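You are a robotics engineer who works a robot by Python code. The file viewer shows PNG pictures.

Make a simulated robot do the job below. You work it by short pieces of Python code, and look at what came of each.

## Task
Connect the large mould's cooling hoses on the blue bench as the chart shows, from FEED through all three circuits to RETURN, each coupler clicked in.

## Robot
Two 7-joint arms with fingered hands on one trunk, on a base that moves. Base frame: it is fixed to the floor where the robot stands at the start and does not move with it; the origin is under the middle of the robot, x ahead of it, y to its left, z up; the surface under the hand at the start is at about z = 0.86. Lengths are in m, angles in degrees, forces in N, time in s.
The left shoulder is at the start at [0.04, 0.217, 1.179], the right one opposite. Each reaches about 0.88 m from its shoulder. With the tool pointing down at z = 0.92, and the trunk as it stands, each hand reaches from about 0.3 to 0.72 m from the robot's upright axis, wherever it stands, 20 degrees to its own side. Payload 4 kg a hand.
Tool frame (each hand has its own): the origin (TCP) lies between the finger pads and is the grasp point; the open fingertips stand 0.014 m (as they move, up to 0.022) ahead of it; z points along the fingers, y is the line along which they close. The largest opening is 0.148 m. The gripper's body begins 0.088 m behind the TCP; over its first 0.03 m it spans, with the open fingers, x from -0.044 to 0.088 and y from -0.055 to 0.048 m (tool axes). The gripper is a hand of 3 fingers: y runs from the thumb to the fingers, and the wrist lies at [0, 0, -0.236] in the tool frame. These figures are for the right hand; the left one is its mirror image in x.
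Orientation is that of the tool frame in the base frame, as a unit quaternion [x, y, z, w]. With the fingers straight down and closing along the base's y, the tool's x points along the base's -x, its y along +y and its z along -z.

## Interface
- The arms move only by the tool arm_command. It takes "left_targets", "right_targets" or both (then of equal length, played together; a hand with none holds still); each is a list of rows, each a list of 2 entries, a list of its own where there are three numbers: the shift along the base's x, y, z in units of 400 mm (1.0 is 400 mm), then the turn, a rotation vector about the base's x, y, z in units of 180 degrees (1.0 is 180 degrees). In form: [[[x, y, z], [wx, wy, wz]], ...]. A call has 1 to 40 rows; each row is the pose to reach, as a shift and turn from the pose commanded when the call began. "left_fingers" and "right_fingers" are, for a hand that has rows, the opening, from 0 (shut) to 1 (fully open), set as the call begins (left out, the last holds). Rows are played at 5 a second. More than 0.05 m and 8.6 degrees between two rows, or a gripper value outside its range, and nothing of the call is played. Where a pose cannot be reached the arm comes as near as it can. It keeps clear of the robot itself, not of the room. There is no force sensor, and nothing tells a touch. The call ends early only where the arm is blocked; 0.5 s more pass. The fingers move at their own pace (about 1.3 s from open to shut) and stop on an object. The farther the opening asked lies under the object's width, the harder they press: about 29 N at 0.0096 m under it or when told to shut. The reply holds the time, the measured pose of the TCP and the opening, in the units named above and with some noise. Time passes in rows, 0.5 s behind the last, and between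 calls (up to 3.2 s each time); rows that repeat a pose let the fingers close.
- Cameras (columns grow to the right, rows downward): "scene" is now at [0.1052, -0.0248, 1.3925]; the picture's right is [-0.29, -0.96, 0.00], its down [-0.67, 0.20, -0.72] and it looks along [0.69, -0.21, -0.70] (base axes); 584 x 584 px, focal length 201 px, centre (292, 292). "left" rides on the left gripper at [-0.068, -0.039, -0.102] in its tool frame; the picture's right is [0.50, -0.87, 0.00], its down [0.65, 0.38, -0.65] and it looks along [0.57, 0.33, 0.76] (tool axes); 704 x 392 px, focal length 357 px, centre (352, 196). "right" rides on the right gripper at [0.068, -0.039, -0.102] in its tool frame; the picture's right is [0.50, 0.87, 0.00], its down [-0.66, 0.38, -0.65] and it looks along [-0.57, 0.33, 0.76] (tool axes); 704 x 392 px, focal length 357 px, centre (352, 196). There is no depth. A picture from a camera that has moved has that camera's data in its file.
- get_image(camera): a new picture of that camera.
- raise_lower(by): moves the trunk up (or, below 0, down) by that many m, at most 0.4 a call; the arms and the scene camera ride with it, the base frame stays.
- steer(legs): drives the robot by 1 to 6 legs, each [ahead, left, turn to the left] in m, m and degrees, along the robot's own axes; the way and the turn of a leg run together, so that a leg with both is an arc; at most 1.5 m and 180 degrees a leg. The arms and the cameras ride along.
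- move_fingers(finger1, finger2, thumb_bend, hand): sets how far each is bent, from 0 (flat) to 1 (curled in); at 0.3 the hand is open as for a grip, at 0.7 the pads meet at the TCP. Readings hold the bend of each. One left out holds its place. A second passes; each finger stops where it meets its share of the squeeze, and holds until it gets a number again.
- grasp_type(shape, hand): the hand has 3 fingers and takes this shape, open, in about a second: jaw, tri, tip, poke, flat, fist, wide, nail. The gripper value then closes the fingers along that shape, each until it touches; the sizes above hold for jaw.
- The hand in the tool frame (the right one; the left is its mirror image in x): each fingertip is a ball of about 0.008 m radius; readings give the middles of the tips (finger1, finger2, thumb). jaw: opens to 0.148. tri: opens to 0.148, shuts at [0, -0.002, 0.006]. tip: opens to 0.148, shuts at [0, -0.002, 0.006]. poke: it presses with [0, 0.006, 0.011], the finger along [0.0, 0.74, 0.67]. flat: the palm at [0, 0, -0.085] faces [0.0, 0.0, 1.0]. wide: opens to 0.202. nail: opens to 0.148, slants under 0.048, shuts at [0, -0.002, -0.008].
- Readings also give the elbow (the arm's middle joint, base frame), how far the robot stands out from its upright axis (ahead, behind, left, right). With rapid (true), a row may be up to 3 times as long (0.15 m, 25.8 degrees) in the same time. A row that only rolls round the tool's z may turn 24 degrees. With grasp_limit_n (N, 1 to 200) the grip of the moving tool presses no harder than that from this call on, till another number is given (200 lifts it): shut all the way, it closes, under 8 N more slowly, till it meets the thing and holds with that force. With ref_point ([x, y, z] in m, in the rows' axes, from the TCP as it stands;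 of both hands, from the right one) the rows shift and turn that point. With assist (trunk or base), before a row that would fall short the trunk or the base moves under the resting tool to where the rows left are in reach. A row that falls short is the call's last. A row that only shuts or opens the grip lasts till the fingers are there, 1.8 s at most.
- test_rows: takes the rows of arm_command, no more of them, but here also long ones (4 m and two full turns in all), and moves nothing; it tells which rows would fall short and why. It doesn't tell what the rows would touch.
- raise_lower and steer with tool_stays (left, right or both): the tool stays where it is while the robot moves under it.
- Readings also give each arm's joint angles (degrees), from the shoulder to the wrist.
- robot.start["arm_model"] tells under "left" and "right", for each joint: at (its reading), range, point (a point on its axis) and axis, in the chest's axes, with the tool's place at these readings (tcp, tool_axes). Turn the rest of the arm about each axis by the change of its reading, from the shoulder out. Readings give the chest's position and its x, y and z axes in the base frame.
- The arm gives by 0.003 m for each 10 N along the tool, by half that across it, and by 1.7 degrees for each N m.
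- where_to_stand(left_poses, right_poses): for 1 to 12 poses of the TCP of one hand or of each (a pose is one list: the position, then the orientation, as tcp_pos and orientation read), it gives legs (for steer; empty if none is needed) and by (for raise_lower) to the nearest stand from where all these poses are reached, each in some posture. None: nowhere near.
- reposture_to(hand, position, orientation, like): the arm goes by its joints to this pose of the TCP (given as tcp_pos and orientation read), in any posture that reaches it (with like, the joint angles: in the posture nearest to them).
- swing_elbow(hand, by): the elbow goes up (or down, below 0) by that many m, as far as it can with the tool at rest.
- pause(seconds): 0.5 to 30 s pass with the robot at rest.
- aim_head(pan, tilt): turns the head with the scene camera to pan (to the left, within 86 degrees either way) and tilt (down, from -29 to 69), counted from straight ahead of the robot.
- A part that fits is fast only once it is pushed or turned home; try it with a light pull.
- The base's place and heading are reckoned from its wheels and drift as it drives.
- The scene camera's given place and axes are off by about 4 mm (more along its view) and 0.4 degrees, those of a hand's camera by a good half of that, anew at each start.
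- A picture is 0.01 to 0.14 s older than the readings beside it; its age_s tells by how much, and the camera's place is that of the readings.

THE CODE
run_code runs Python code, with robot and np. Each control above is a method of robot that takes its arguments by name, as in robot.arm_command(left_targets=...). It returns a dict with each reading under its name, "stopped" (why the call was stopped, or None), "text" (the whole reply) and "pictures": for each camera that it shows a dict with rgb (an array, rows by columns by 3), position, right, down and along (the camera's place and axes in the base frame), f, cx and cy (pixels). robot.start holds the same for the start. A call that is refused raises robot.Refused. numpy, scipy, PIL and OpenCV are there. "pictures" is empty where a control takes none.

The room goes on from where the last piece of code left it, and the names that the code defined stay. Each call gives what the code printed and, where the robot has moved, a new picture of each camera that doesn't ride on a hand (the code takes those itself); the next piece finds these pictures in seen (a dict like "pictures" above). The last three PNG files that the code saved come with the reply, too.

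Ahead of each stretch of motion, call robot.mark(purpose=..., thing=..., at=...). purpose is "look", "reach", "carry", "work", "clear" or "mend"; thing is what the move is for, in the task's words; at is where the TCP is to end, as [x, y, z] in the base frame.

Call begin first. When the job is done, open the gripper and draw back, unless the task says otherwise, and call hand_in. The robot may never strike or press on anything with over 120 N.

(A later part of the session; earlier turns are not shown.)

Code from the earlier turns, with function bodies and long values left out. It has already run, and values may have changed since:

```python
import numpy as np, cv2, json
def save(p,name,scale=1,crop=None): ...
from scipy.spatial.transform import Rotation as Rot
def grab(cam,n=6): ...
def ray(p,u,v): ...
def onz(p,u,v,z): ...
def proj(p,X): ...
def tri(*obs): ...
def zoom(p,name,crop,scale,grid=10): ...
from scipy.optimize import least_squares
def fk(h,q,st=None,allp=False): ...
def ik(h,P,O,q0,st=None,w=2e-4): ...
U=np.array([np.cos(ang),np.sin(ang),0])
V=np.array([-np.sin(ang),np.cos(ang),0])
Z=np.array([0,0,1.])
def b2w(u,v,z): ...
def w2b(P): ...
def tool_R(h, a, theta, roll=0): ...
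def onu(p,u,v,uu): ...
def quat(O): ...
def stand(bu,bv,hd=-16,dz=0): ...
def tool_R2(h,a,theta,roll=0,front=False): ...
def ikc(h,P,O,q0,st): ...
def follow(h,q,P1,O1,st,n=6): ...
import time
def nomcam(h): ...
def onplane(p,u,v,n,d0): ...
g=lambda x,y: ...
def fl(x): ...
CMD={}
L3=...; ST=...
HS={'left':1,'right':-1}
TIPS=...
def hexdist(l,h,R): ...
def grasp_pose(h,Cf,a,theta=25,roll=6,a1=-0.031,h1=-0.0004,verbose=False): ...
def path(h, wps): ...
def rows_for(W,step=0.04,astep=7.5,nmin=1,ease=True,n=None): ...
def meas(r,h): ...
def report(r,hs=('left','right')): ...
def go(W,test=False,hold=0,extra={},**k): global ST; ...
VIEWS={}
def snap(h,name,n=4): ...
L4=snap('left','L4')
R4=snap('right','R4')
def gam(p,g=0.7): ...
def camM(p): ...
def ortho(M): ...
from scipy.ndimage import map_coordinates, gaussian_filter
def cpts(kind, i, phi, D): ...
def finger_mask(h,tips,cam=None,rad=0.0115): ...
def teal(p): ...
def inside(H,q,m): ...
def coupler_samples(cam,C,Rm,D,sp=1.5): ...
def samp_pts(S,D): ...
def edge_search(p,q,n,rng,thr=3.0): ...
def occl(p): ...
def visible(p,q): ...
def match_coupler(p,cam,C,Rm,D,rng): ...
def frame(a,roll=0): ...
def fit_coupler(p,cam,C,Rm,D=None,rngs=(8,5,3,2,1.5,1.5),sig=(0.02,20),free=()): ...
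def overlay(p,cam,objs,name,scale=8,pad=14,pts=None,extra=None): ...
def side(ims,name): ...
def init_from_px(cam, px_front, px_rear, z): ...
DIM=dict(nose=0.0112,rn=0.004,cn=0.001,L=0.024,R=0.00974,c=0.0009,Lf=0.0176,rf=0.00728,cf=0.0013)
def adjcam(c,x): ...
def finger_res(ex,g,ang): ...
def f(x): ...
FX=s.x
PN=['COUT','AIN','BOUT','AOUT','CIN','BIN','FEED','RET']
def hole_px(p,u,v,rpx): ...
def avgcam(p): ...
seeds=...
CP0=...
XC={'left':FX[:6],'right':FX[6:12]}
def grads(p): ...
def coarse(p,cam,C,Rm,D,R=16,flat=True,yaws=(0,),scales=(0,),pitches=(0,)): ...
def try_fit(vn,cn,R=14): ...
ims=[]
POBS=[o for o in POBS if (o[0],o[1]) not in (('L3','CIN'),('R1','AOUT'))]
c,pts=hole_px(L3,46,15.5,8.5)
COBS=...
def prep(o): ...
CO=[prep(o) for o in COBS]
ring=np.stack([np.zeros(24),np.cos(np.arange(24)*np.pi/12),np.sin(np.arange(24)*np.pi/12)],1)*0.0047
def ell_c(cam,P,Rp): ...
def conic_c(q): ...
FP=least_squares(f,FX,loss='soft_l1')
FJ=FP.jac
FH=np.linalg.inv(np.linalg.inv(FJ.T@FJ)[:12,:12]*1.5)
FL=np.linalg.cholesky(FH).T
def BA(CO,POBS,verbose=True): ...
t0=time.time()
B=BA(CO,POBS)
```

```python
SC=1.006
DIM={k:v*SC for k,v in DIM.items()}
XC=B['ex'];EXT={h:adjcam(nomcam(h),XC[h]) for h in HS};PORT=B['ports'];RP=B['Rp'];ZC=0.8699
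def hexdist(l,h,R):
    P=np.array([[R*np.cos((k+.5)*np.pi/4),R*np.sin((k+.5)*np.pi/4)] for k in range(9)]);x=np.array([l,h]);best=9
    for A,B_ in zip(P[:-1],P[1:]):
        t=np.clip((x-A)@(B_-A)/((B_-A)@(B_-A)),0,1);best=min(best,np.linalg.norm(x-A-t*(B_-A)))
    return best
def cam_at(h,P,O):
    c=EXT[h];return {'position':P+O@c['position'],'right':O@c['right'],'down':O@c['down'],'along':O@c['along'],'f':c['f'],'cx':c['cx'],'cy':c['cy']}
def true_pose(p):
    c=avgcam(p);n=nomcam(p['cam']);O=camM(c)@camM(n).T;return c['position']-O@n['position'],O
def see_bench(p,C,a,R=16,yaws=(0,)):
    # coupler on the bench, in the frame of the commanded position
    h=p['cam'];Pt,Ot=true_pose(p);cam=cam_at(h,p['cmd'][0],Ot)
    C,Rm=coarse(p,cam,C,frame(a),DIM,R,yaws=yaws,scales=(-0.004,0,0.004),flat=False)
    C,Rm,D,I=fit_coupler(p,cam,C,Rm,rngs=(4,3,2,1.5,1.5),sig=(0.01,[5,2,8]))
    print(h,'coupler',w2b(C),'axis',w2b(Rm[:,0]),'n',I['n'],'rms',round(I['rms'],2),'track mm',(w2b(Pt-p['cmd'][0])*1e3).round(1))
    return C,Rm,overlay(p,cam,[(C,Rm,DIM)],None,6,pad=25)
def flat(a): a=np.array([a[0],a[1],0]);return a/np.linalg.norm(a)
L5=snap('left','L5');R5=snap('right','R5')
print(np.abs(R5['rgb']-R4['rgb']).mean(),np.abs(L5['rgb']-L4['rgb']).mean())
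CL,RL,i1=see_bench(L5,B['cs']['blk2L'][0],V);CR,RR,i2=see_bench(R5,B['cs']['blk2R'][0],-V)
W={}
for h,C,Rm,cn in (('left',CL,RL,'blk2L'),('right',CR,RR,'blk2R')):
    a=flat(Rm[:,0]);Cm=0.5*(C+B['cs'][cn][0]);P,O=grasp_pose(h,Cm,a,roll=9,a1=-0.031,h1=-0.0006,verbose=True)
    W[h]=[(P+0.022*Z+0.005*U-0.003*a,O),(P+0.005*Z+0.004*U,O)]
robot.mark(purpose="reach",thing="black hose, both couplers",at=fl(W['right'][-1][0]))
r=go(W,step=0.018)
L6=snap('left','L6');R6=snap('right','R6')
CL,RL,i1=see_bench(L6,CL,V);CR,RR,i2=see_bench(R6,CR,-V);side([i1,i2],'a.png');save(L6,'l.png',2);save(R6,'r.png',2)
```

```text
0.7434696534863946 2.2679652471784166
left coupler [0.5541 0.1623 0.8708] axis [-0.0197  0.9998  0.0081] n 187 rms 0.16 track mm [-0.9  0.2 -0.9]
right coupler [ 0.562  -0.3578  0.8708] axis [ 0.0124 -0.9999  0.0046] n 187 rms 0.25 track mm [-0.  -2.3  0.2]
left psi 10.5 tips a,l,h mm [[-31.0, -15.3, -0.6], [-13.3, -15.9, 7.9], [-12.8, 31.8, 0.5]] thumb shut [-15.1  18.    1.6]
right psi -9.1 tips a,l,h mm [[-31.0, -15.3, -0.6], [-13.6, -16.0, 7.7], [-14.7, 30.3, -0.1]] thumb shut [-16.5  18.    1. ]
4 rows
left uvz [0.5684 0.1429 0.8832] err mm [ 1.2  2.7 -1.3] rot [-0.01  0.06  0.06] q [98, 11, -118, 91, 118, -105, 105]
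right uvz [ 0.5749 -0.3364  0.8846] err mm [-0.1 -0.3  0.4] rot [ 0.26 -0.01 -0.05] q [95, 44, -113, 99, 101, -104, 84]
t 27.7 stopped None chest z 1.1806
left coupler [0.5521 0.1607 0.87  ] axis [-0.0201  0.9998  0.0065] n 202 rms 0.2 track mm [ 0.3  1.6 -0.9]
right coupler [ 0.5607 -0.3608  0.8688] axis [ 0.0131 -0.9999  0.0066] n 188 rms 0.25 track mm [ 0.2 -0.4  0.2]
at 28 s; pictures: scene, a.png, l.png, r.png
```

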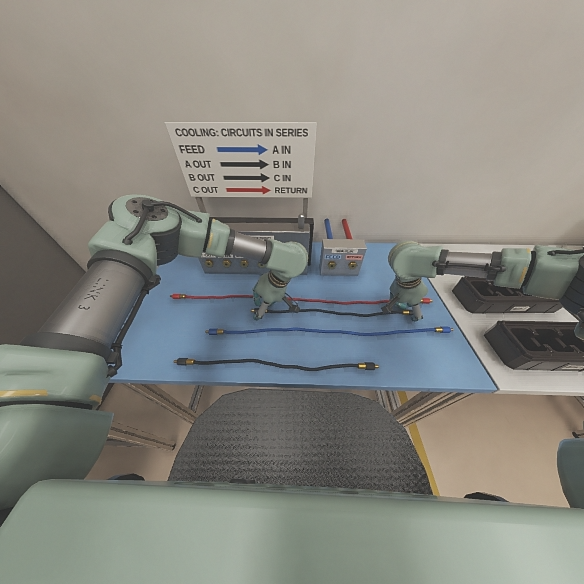

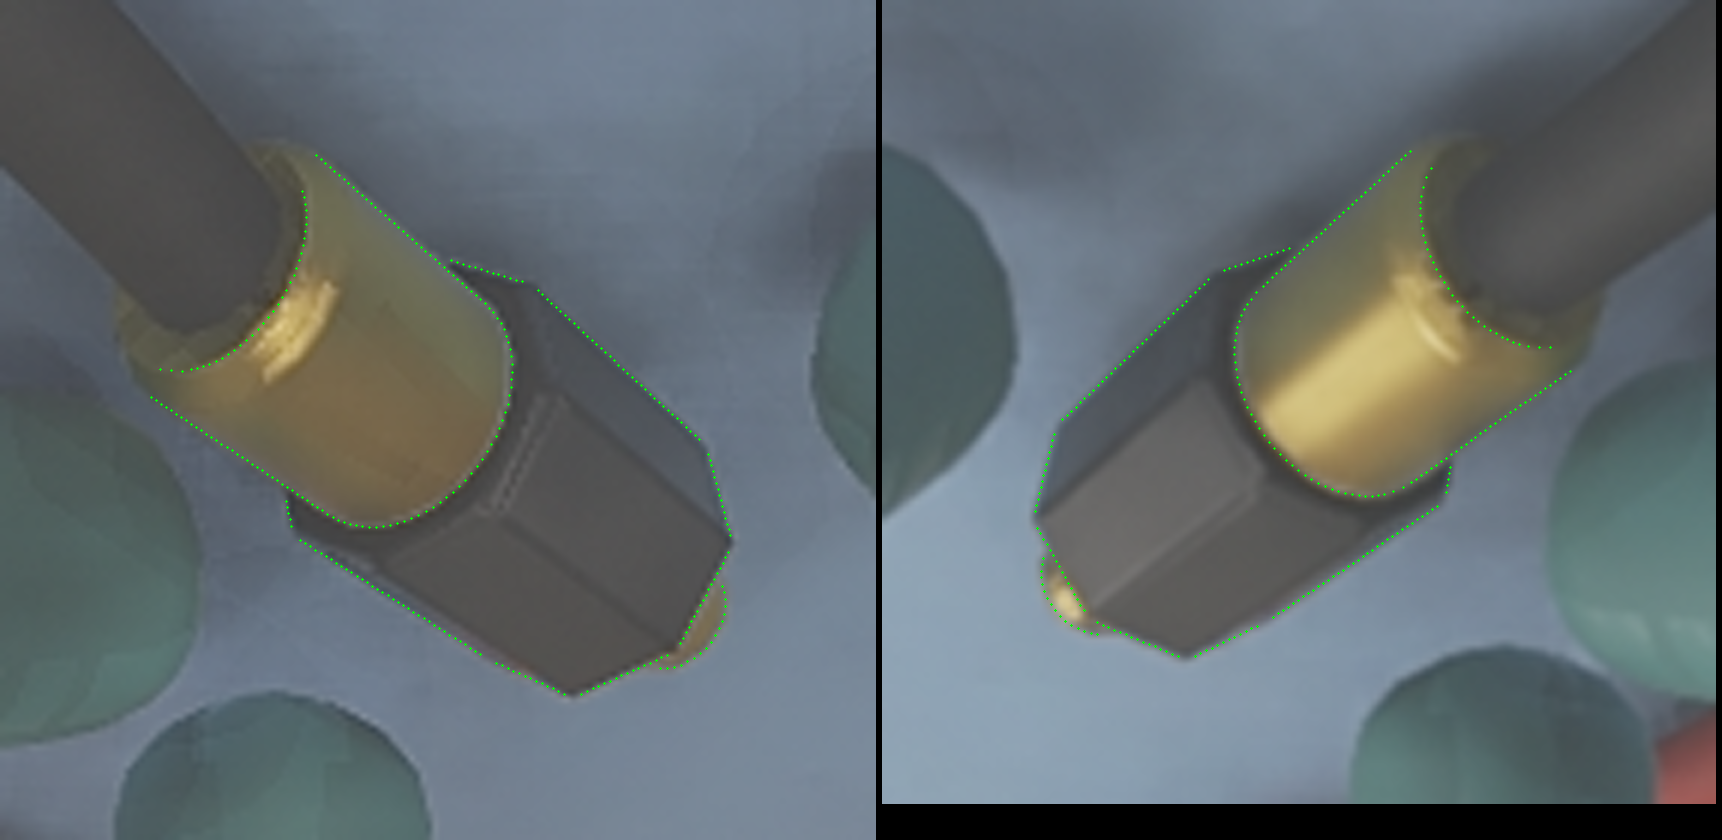

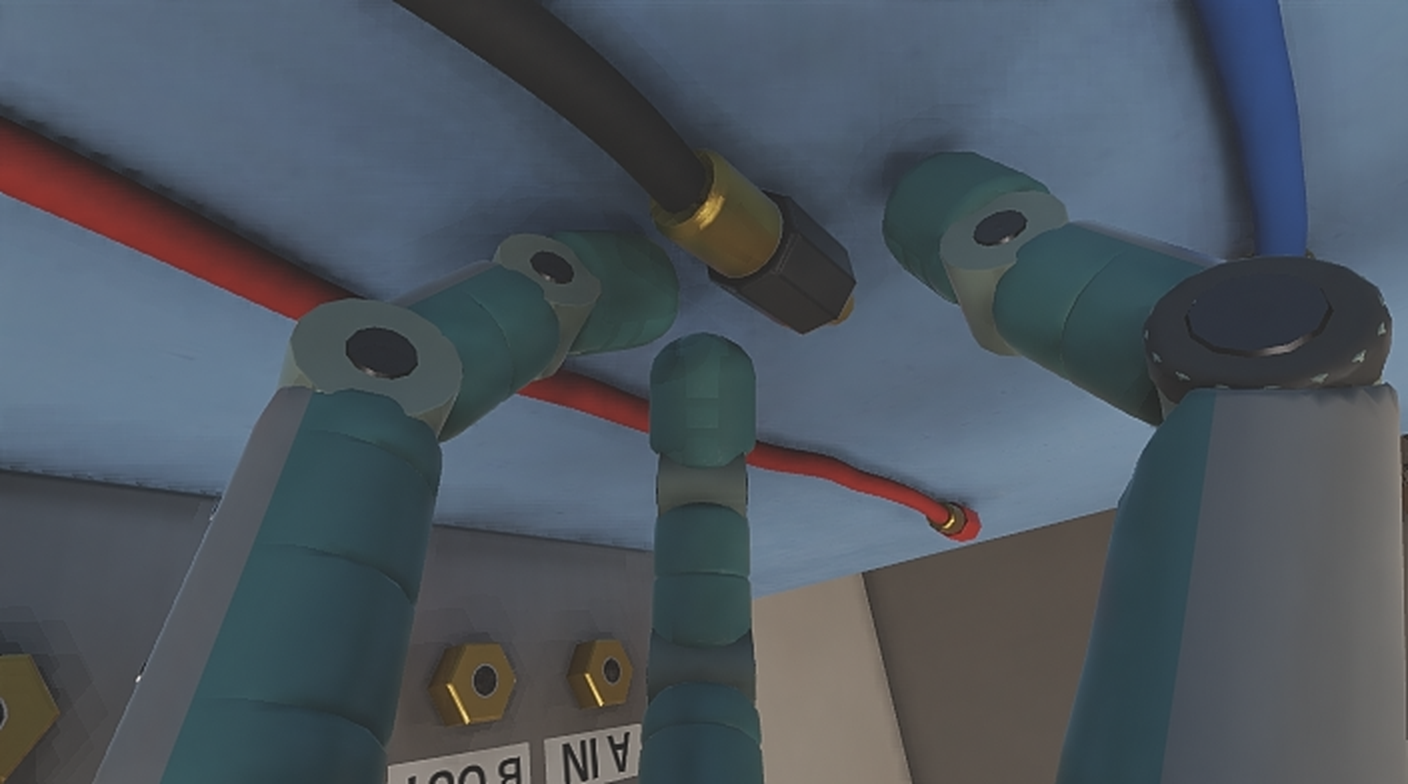

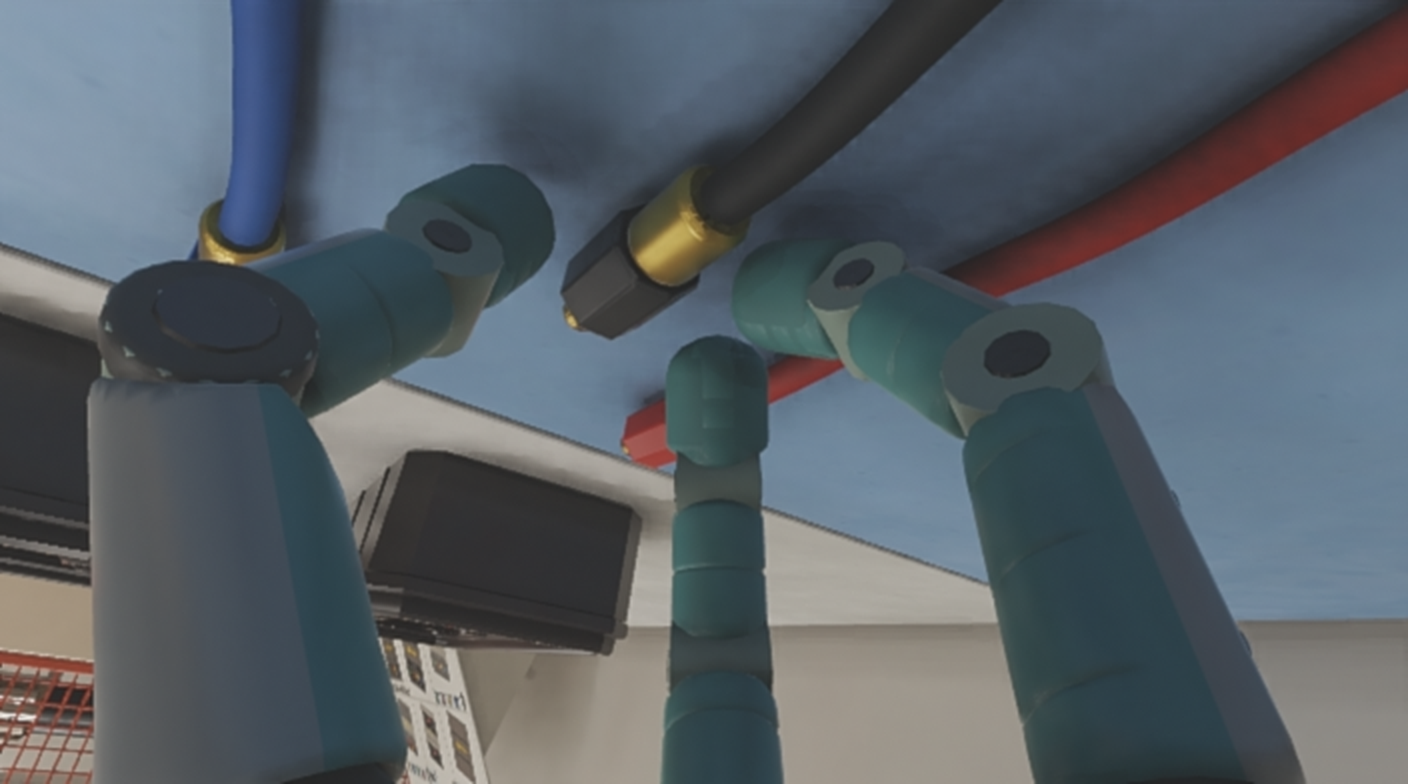

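```python
def tips_for(h,r1,r2,rt=0.042):
    s=-HS[h];return np.array([[0.866*r1*s,0.5*r1,0.006],[-0.866*r2*s,0.5*r2,0.006],[0,-rt,0.006]])
T_old=dict(TIPS)
for r1,r2 in ((0.0098,0.0098),(0.0108,0.0098),(0.0098,0.011),(0.0118,0.0118)):
  for roll in (6,8):
    TIPS['left']=tips_for('left',r1,r2);print(r1,r2,roll,end=' ');grasp_pose('left',CL,flat(RL[:,0]),roll=roll,a1=-0.030,h1=-0.0006,verbose=True)
TIPS.update(T_old)
print(ST['left_fingertips'],ST['right_fingertips'])
```

```text
0.0098 0.0098 6 left psi 6.6 tips a,l,h mm [[-30.0, -15.3, -0.6], [-14.7, -16.5, 6.7], [-17.5, 30.7, 0.4]] thumb shut [-18.8  18.    1.1]
0.0098 0.0098 8 left psi 7.3 tips a,l,h mm [[-30.0, -15.3, -0.6], [-14.7, -16.5, 6.7], [-16.9, 30.5, -0.9]] thumb shut [-18.4  18.    0.2]
0.0108 0.0098 6 left psi 7.5 tips a,l,h mm [[-30.0, -15.3, -0.6], [-13.9, -16.3, 7.1], [-16.0, 30.9, 1.1]] thumb shut [-17.5  18.    1.7]
0.0108 0.0098 8 left psi 8.3 tips a,l,h mm [[-30.0, -15.3, -0.6], [-13.9, -16.3, 7.1], [-15.4, 30.8, -0.2]] thumb shut [-17.1  18.    0.8]
0.0098 0.011 6 left psi 3.8 tips a,l,h mm [[-30.0, -15.3, -0.6], [-13.7, -16.3, 7.1], [-19.5, 31.2, -0.6]] thumb shut [-20.3  18.    0.4]
0.0098 0.011 8 left psi 4.6 tips a,l,h mm [[-30.0, -15.3, -0.6], [-13.8, -16.3, 7.2], [-18.9, 31.0, -1.9]] thumb shut [-19.9  18.   -0.5]
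0.0118 0.0118 6 left psi 3.8 tips a,l,h mm [[-30.0, -15.3, -0.6], [-11.5, -15.8, 8.1], [-17.9, 32.1, 0.1]] thumb shut [-18.7  18.    1.2]
0.0118 0.0118 8 left psi 4.6 tips a,l,h mm [[-30.0, -15.3, -0.6], [-11.5, -15.7, 8.2], [-17.3, 32.0, -1.3]] thumb shut [-18.3  18.    0.2]
[[-0.0112, 0.0068, 0.0068], [0.0085, 0.0041, 0.006], [-0.0003, -0.0428, 0.0056]] [[0.0106, 0.0062, 0.0058], [-0.0091, 0.0048, 0.0062], [-0.0001, -0.0419, 0.0054]]
at 28 s; pictures: none, as the robot has not moved
```

```python
for h in HS: TIPS[h]=tips_for(h,0.0090,0.0097)
W={}
for h,C,Rm in (('left',CL,RL),('right',CR,RR)):
    a=flat(Rm[:,0]);P,O=grasp_pose(h,C,a,roll=7,a1=-0.030,h1=-0.0002,verbose=True)
    W[h]=[(P+0.0003*U,O)]
robot.mark(purpose="reach",thing="black hose, both couplers",at=fl(W['right'][-1][0]))
r=go(W,nmin=2)
L7=snap('left','L7');R7=snap('right','R7')
CL,RL,i1=see_bench(L7,CL,V,R=8);CR,RR,i2=see_bench(R7,CR,-V,R=8)
def tips_in(h,C,Rm,P,O,T):
    Bm=np.stack([Rm[:,0],HS[h]*Rm[:,1],Rm[:,2]]);return (((P+np.array(T)@O.T-C)@Bm.T)*1000).round(1).tolist()
for h,C,Rm,p in (('left',CL,RL,L7),('right',CR,RR,R7)): print(h,tips_in(h,C,frame(Rm[:,0]),p['cmd'][0],true_pose(p)[1],r[h+'_fingertips']))
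side([i1,i2],'a.png')
```

```text
left psi 5.8 tips a,l,h mm [[-30.0, -15.3, -0.2], [-15.4, -16.5, 6.8], [-18.7, 30.5, -0.5]] thumb shut [-19.9  18.    0.5]
right psi -5.8 tips a,l,h mm [[-30.0, -15.3, -0.2], [-15.4, -16.5, 6.8], [-18.7, 30.5, -0.5]] thumb shut [-19.9  18.    0.5]
2 rows
left uvz [0.5644 0.1368 0.8787] err mm [0.8 1.  0.5] rot [ 0.15  0.21 -0.02] q [98, 10, -119, 89, 120, -104, 108]
right uvz [ 0.5716 -0.3361  0.8781] err mm [ 0.4 -0.5  1.1] rot [-0.19 -0.08  0.12] q [94, 43, -113, 98, 103, -104, 86]
t 28.5 stopped None chest z 1.1807
left coupler [0.5516 0.1619 0.869 ] axis [-0.0227  0.9997  0.0059] n 178 rms 0.21 track mm [0.1 0.8 0.5]
right coupler [ 0.5605 -0.3597  0.8682] axis [ 0.0104 -0.9999  0.0056] n 168 rms 0.24 track mm [ 0.6 -0.6  0.9]
left [[-33.8, -18.4, 0.1], [-16.5, -16.5, 7.8], [-20.2, 30.5, 0.8]]
right [[-31.7, -17.2, -0.3], [-13.6, -16.8, 7.6], [-17.2, 29.1, 0.6]]
at 29 s; pictures: scene, a.png
```

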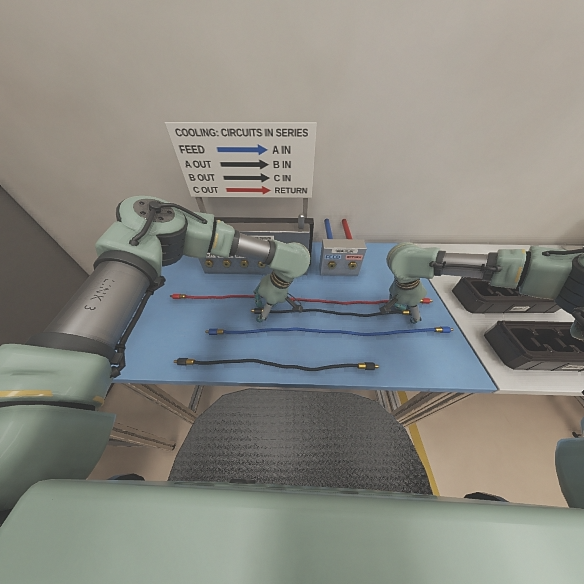

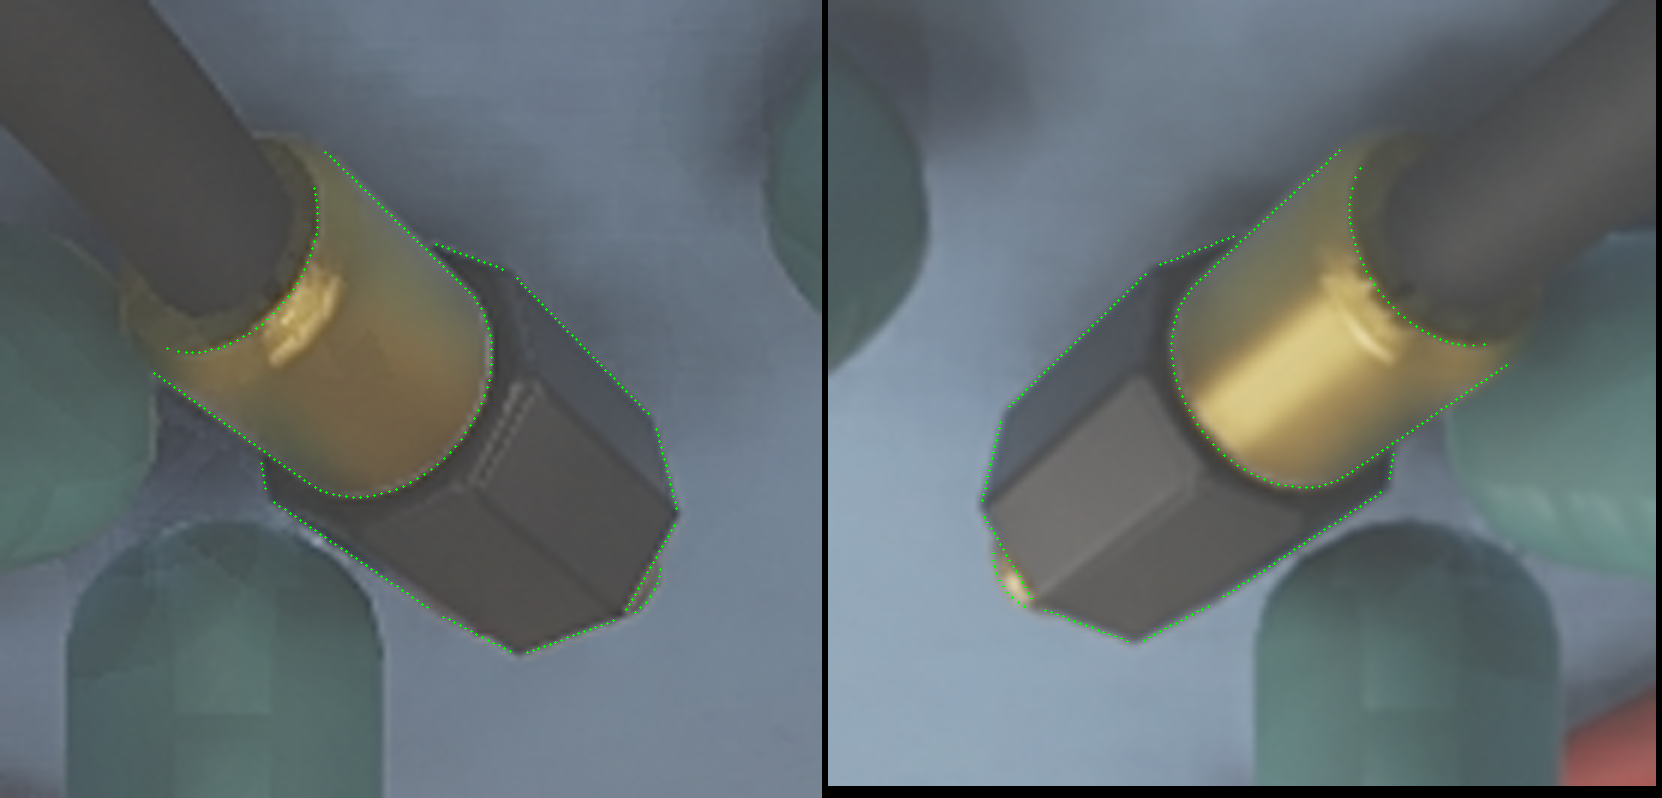

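```python
INH={}
def see_hand(p,C=None,Rm=None,R=10,search=True,show=True):
    # coupler in the tool frame
    h=p['cam'];cam=EXT[h]
    if C is None: C,Rm=INH[h]
    if search:
        O=p['cmd'][1];camw=cam_at(h,np.zeros(3),O)
        C,Rm=coarse(p,camw,O@C,O@Rm,DIM,R,flat=False,yaws=(-6,-3,0,3,6),pitches=(-5,0,5));C=O.T@C;Rm=O.T@Rm
    C,Rm,D,I=fit_coupler(p,cam,C,Rm,rngs=(4,3,2,2,1.5,1.5),sig=(0.006,[15,10,10]))
    O=true_pose(p)[1];a=w2b(O@Rm[:,0])
    print(h,'in hand',(C*1e3).round(2),'axis',Rm[:,0],'| world yaw %.1f pitch %.1f roll %.1f'%(np.degrees(np.arctan2(a[1],a[0])),np.degrees(np.arcsin(a[2])),np.degrees(np.arcsin((O@Rm[:,1])[2]))),'n',I['n'],'rms',round(I['rms'],2))
    print('    tips',tips_in(h,C,Rm,np.zeros(3),np.eye(3),p['st'][h+'_fingertips']),p['st'][h+'_bend'])
    INH[h]=(C,Rm);p['inh']=(C,Rm)
    return overlay(p,cam,[(C,Rm,DIM)],None,6,pad=35)
for h,C,Rm,p in (('left',CL,RL,L7),('right',CR,RR,R7)):
    O=true_pose(p)[1];INH[h]=(O.T@(C-p['cmd'][0]),O.T@Rm);print(h,INH[h][0]*1e3,INH[h][1][:,0])
robot.mark(purpose="reach",thing="black hose, right coupler",at=fl(CMD['right'][0]))
r=robot.move_fingers(finger1=0.695,thumb_bend=0.72,hand='right');ST=r;print(r['right_fingertips'],r['right_bend'],r['right_gripper_width']);report(r)
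R8=snap('right','R8');side([see_hand(R8)],'a.png');save(R8,'r.png',2)
```

```text
left [ 19.2309 -14.4404  18.1559] [ 0.9035 -0.0937  0.4183]
right [-17.263  -13.7998  16.8585] [-0.9029 -0.0946  0.4193]
[[0.0094, 0.0052, 0.0064], [-0.0091, 0.0048, 0.0062], [0.0004, -0.0258, 0.0082]] [0.68, 0.69, 0.62] 0.0179
left uvz [0.5641 0.1368 0.8786] err mm [0.5 1.  0.4] rot [ 0.15  0.21 -0.02] q [98, 10, -119, 89, 120, -104, 108]
right uvz [ 0.5698 -0.3358  0.8788] err mm [-1.3 -0.3  1.8] rot [-0.09  0.41 -0.05] q [94, 43, -113, 98, 103, -105, 86]
t 30.0 stopped None chest z 1.1798
right in hand [-17.57 -11.26  17.71] axis [-0.9044 -0.0543  0.4232] | world yaw -87.2 pitch 0.3 roll -1.6 n 121 rms 0.31
    tips [[-30.1, -14.9, 0.4], [-13.4, -14.6, 8.4], [-19.5, 15.6, -0.6]] [0.68, 0.69, 0.62]
at 30 s; pictures: scene, a.png, r.png
```

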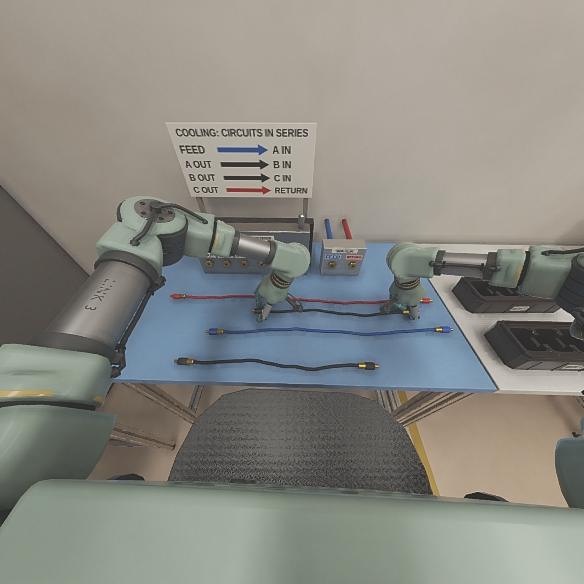

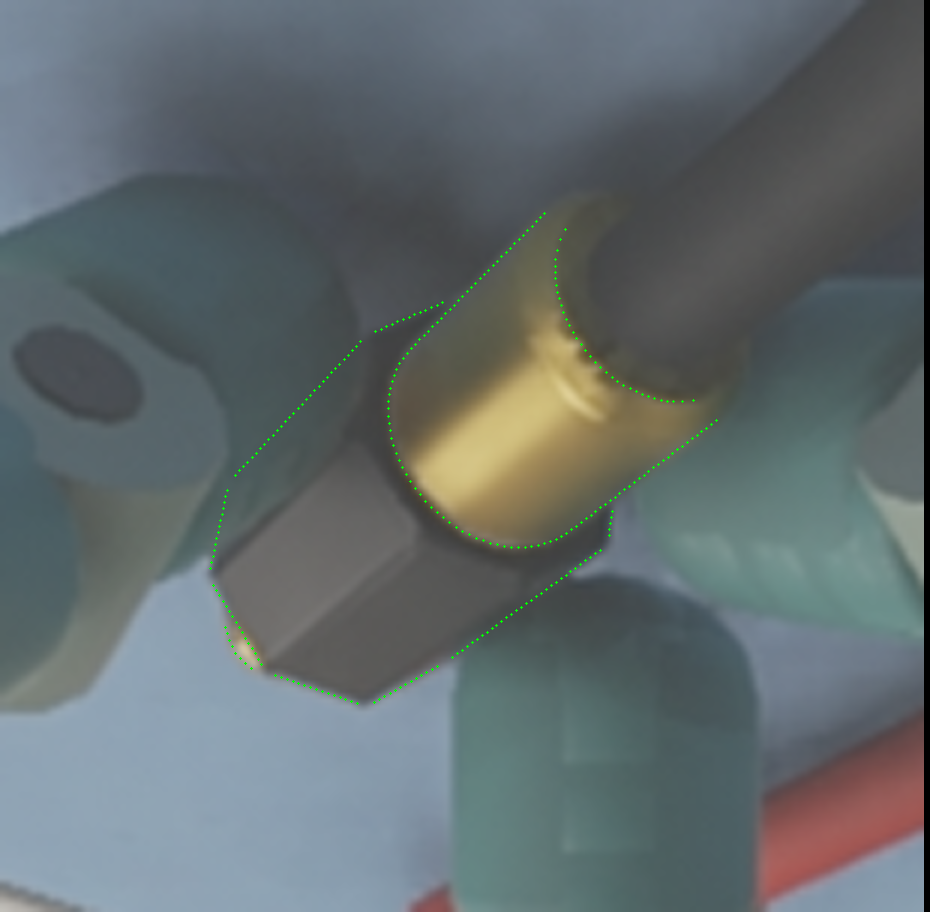

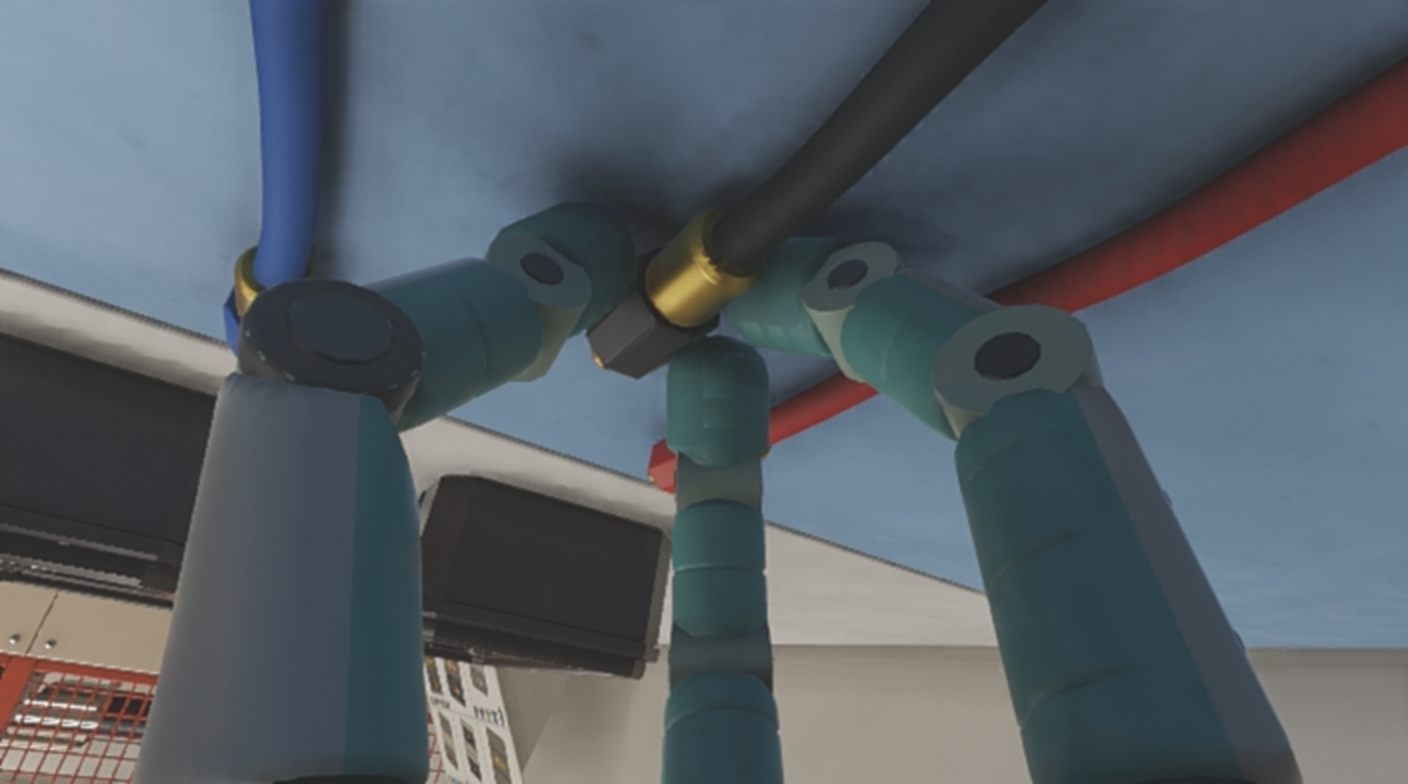

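```python
robot.mark(purpose="reach",thing="black hose, left coupler",at=fl(CMD['left'][0]))
r=robot.move_fingers(finger1=0.695,thumb_bend=0.72,hand='left');ST=r;print(r['left_fingertips'],r['left_bend'],r['left_gripper_width'])
L8=snap('left','L8');i0=see_hand(L8)
t=np.array(tips_in('left',*INH['left'],np.zeros(3),np.eye(3),r['left_fingertips']))
if r['left_bend'][2]<0.65 and -23<t[2,0]<-14:
    W={'left':[(CMD['left'][0]+0.035*Z+0.005*U,CMD['left'][1])],'right':[(CMD['right'][0]+0.035*Z+0.005*U+0.02*V,CMD['right'][1])]}
    robot.mark(purpose="carry",thing="black hose to A OUT and B IN",at=fl(W['right'][-1][0]))
    r=go(W,step=0.018)
    L9=snap('left','L9');R9=snap('right','R9');side([i0,see_hand(L9)],'a.png');side([see_hand(R9)],'b.png')
else: side([i0],'a.png')
```

```text
[[-0.0084, 0.0081, 0.006], [0.0085, 0.0087, 0.0067], [-0.0002, -0.0187, 0.0115]] [0.68, 0.68, 0.69] 0.0132
left in hand [ 11.79 -12.49   4.99] axis [ 0.9017 -0.044   0.43  ] | world yaw 88.4 pitch -0.1 roll -39.4 n 40 rms 0.51
    tips [[-18.7, -10.7, -19.2], [-3.2, -15.6, -14.5], [-7.7, 11.7, -5.3]] [0.68, 0.68, 0.69]
at 32 s; pictures: scene, a.png
```

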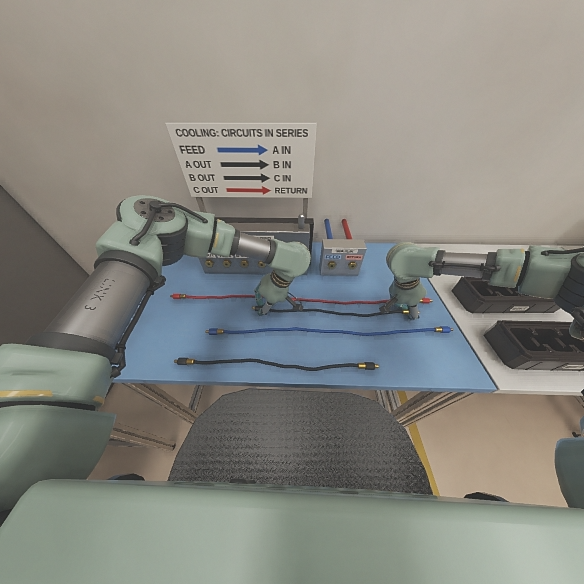

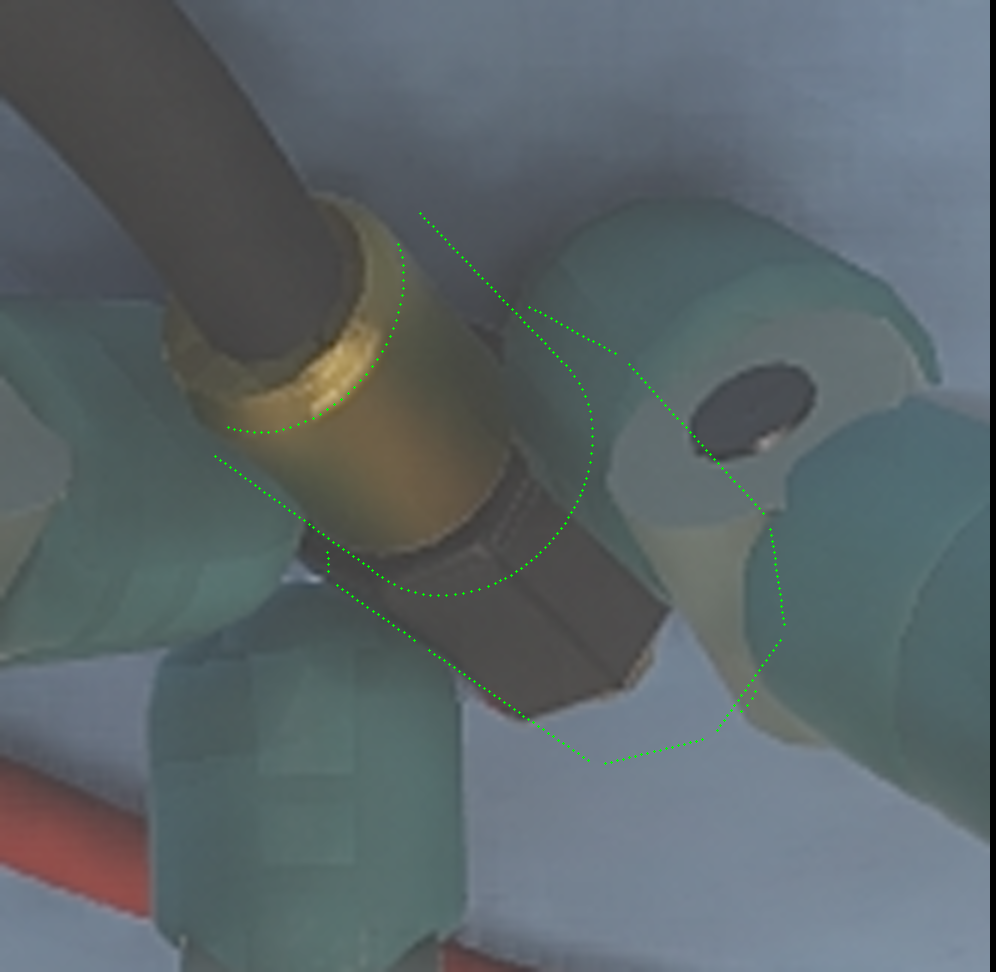

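```python
print(r['text'])
L8=snap('left','L8');R9=snap('right','R9')
Cr,Rr=INH['right'];Mx=np.diag([-1,1,1.])
INH['left']=(Mx@Cr+np.array([0.001,0.004,0.001]),Mx@Rr@np.diag([1,-1,1.]))
side([see_hand(L8,R=14),see_hand(R9,R=14)],'a.png');save(L8,'l.png',2);save(R9,'r.png',2)
```

```text
time_s: 31.5
left_tcp_pos: [0.5807, -0.0246, 0.8813]
left_orientation: [0.794, 0.565, 0.203, -0.096]
left_gripper_width: 0.0132
left_shape: fingers
left_bend: [0.68, 0.68, 0.69]
left_fingertips: [[-0.0084, 0.0081, 0.006], [0.0085, 0.0087, 0.0067], [-0.0002, -0.0187, 0.0115]]
left_joint angles: [97.9, 9.6, -118.8, 88.5, 120.2, -104.4, 107.9]
left_elbow: [0.5019, 0.1391, 1.2172]
right_tcp_pos: [0.4556, -0.4799, 0.8788]
right_orientation: [0.752, 0.62, -0.147, 0.17]
right_gripper_width: 0.0166
right_shape: fingers
right_bend: [0.7, 0.68, 0.62]
right_fingertips: [[0.0043, 0.0047, 0.0074], [-0.0091, 0.0048, 0.0062], [0.0004, -0.0258, 0.0082]]
right_joint angles: [94.4, 42.9, -113.4, 97.7, 103.2, -104.6, 85.8]
right_elbow: [0.2297, -0.506, 1.1946]
trunk travel left (down, up): [-0.35, 0.156]
robot x, y, heading: [0.0424, 0.0106, -16.5]
stands out: [0.574, 0.276, 0.322, 0.524]
chest position: [0.0476, 0.0072, 1.1799]
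chest axes: [[0.959, -0.2835, -0.0041], [0.2835, 0.959, 0.001], [0.0037, -0.0021, 1.0]]
head pan, tilt: [2.1, 46.0]
left in hand [18.59 -3.84 20.66] axis [0.9107 0.0151 0.4127] | world yaw 85.1 pitch 1.3 roll 1.2 n 92 rms 0.33
    tips [[-30.5, -12.1, 3.4], [-14.8, -11.9, 9.8], [-21.1, 14.5, -0.8]] [0.68, 0.68, 0.69]
right in hand [-18.39 -12.04  18.22] axis [-0.9036 -0.0955  0.4177] | world yaw -89.6 pitch 0.4 roll -2.0 n 112 rms 0.35
    tips [[-26.6, -14.1, 1.9], [-15.0, -14.6, 8.7], [-19.8, 15.8, -0.5]] [0.7, 0.68, 0.62]
at 32 s; pictures: a.png, l.png, r.png
```

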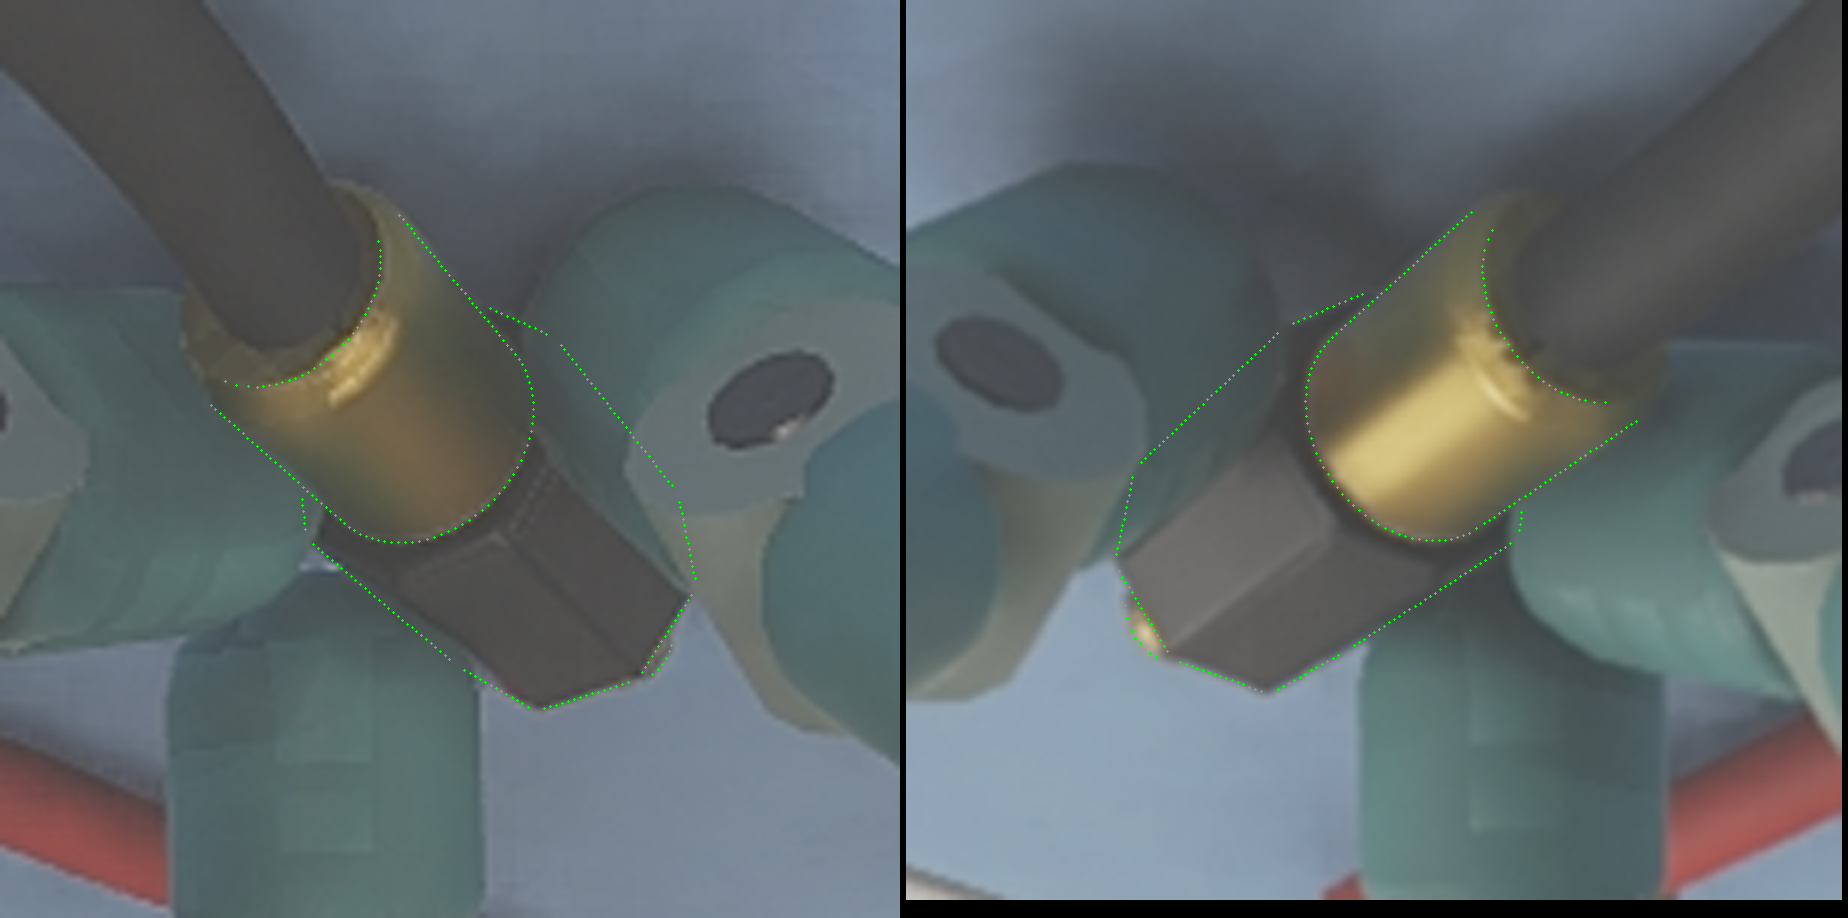

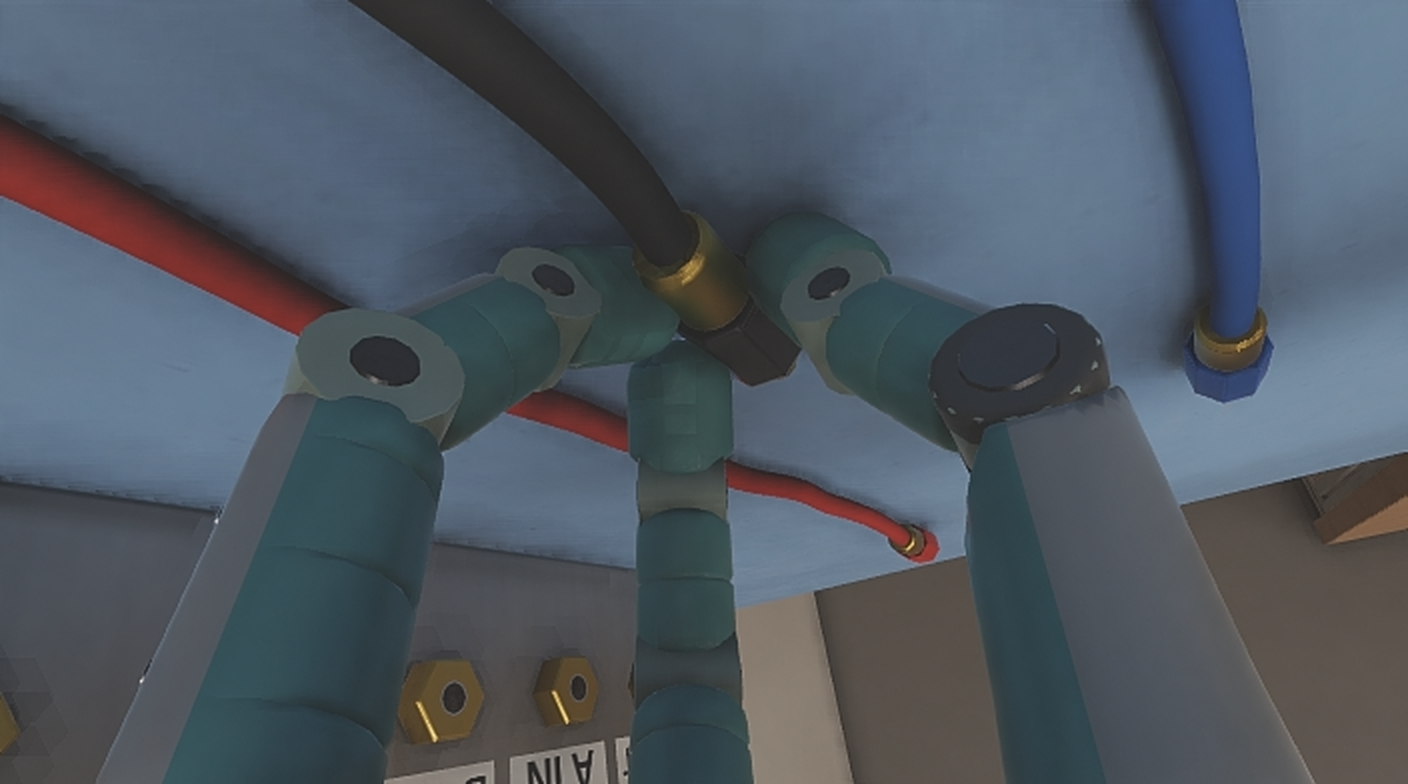

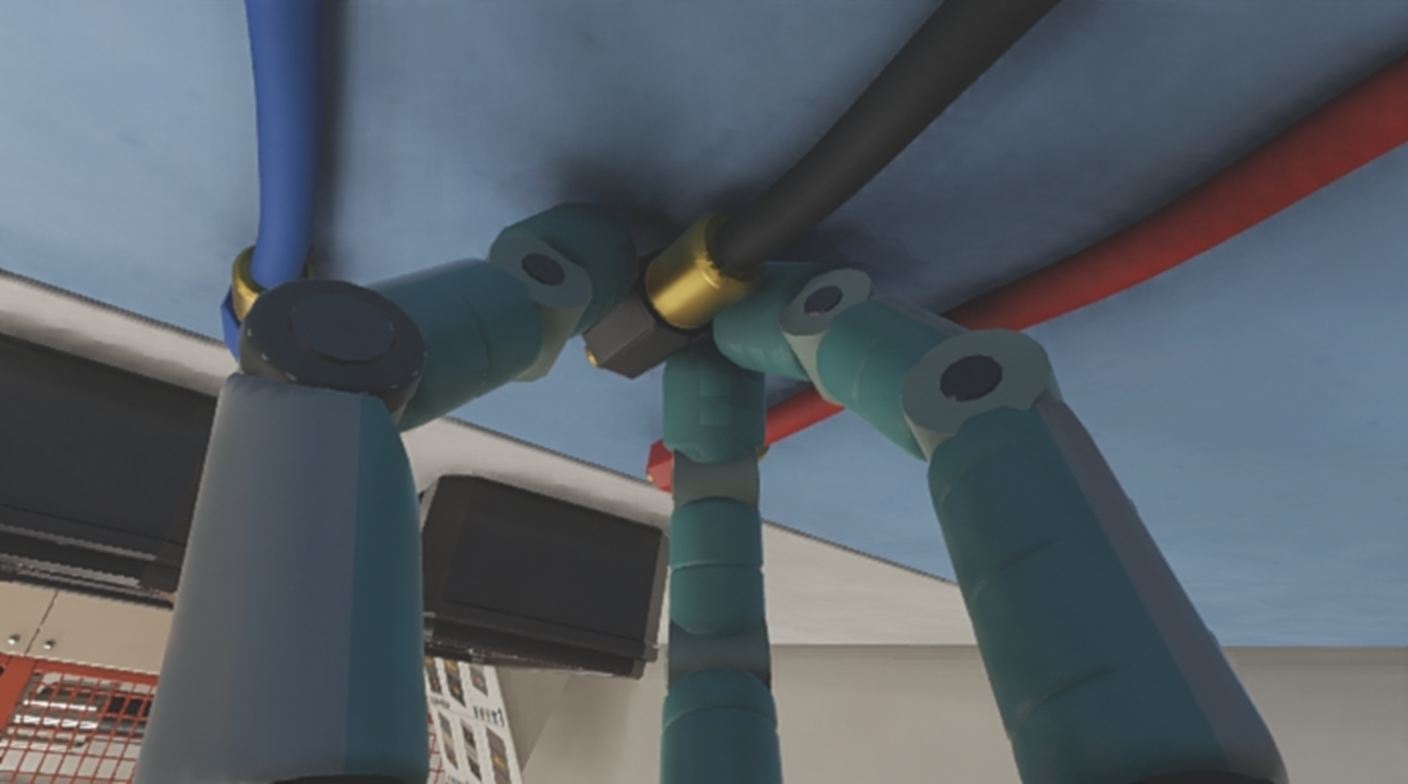

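```python
W={'left':[(CMD['left'][0]+0.035*Z+0.005*U,CMD['left'][1])],'right':[(CMD['right'][0]+0.035*Z+0.005*U+0.02*V,CMD['right'][1])]}
robot.mark(purpose="carry",thing="black hose to A OUT and B IN",at=fl(W['right'][-1][0]))
r=go(W,step=0.018)
L9=snap('left','L9');R9=snap('right','R9');side([see_hand(L9),see_hand(R9)],'a.png')
```

```text
3 rows
left uvz [0.5695 0.1355 0.9122] err mm [ 1.  -0.3 -1. ] rot [ 0.08  0.12 -0.04] q [102, 10, -118, 89, 124, -106, 107]
right uvz [ 0.5779 -0.3157  0.9105] err mm [ 1.7 -0.2 -1.5] rot [-0.05  0.07 -0.07] q [99, 41, -114, 98, 108, -108, 88]
t 32.8 stopped None chest z 1.1806
left in hand [18.64 -7.24 21.15] axis [0.9158 0.0168 0.4013] | world yaw 85.1 pitch 2.0 roll -2.4 n 99 rms 0.33
    tips [[-30.5, -13.3, 2.2], [-15.0, -14.2, 9.5], [-21.2, 13.4, 0.7]] [0.68, 0.68, 0.69]
right in hand [-17.37 -11.52  24.4 ] axis [-0.8589 -0.0693  0.5074] | world yaw -87.7 pitch -5.3 roll 4.8 n 41 rms 0.46
    tips [[-33.6, -13.6, 2.8], [-16.9, -14.8, 12.0], [-23.7, 7.8, 6.9]] [0.69, 0.69, 0.66]
at 33 s; pictures: scene, a.png
```

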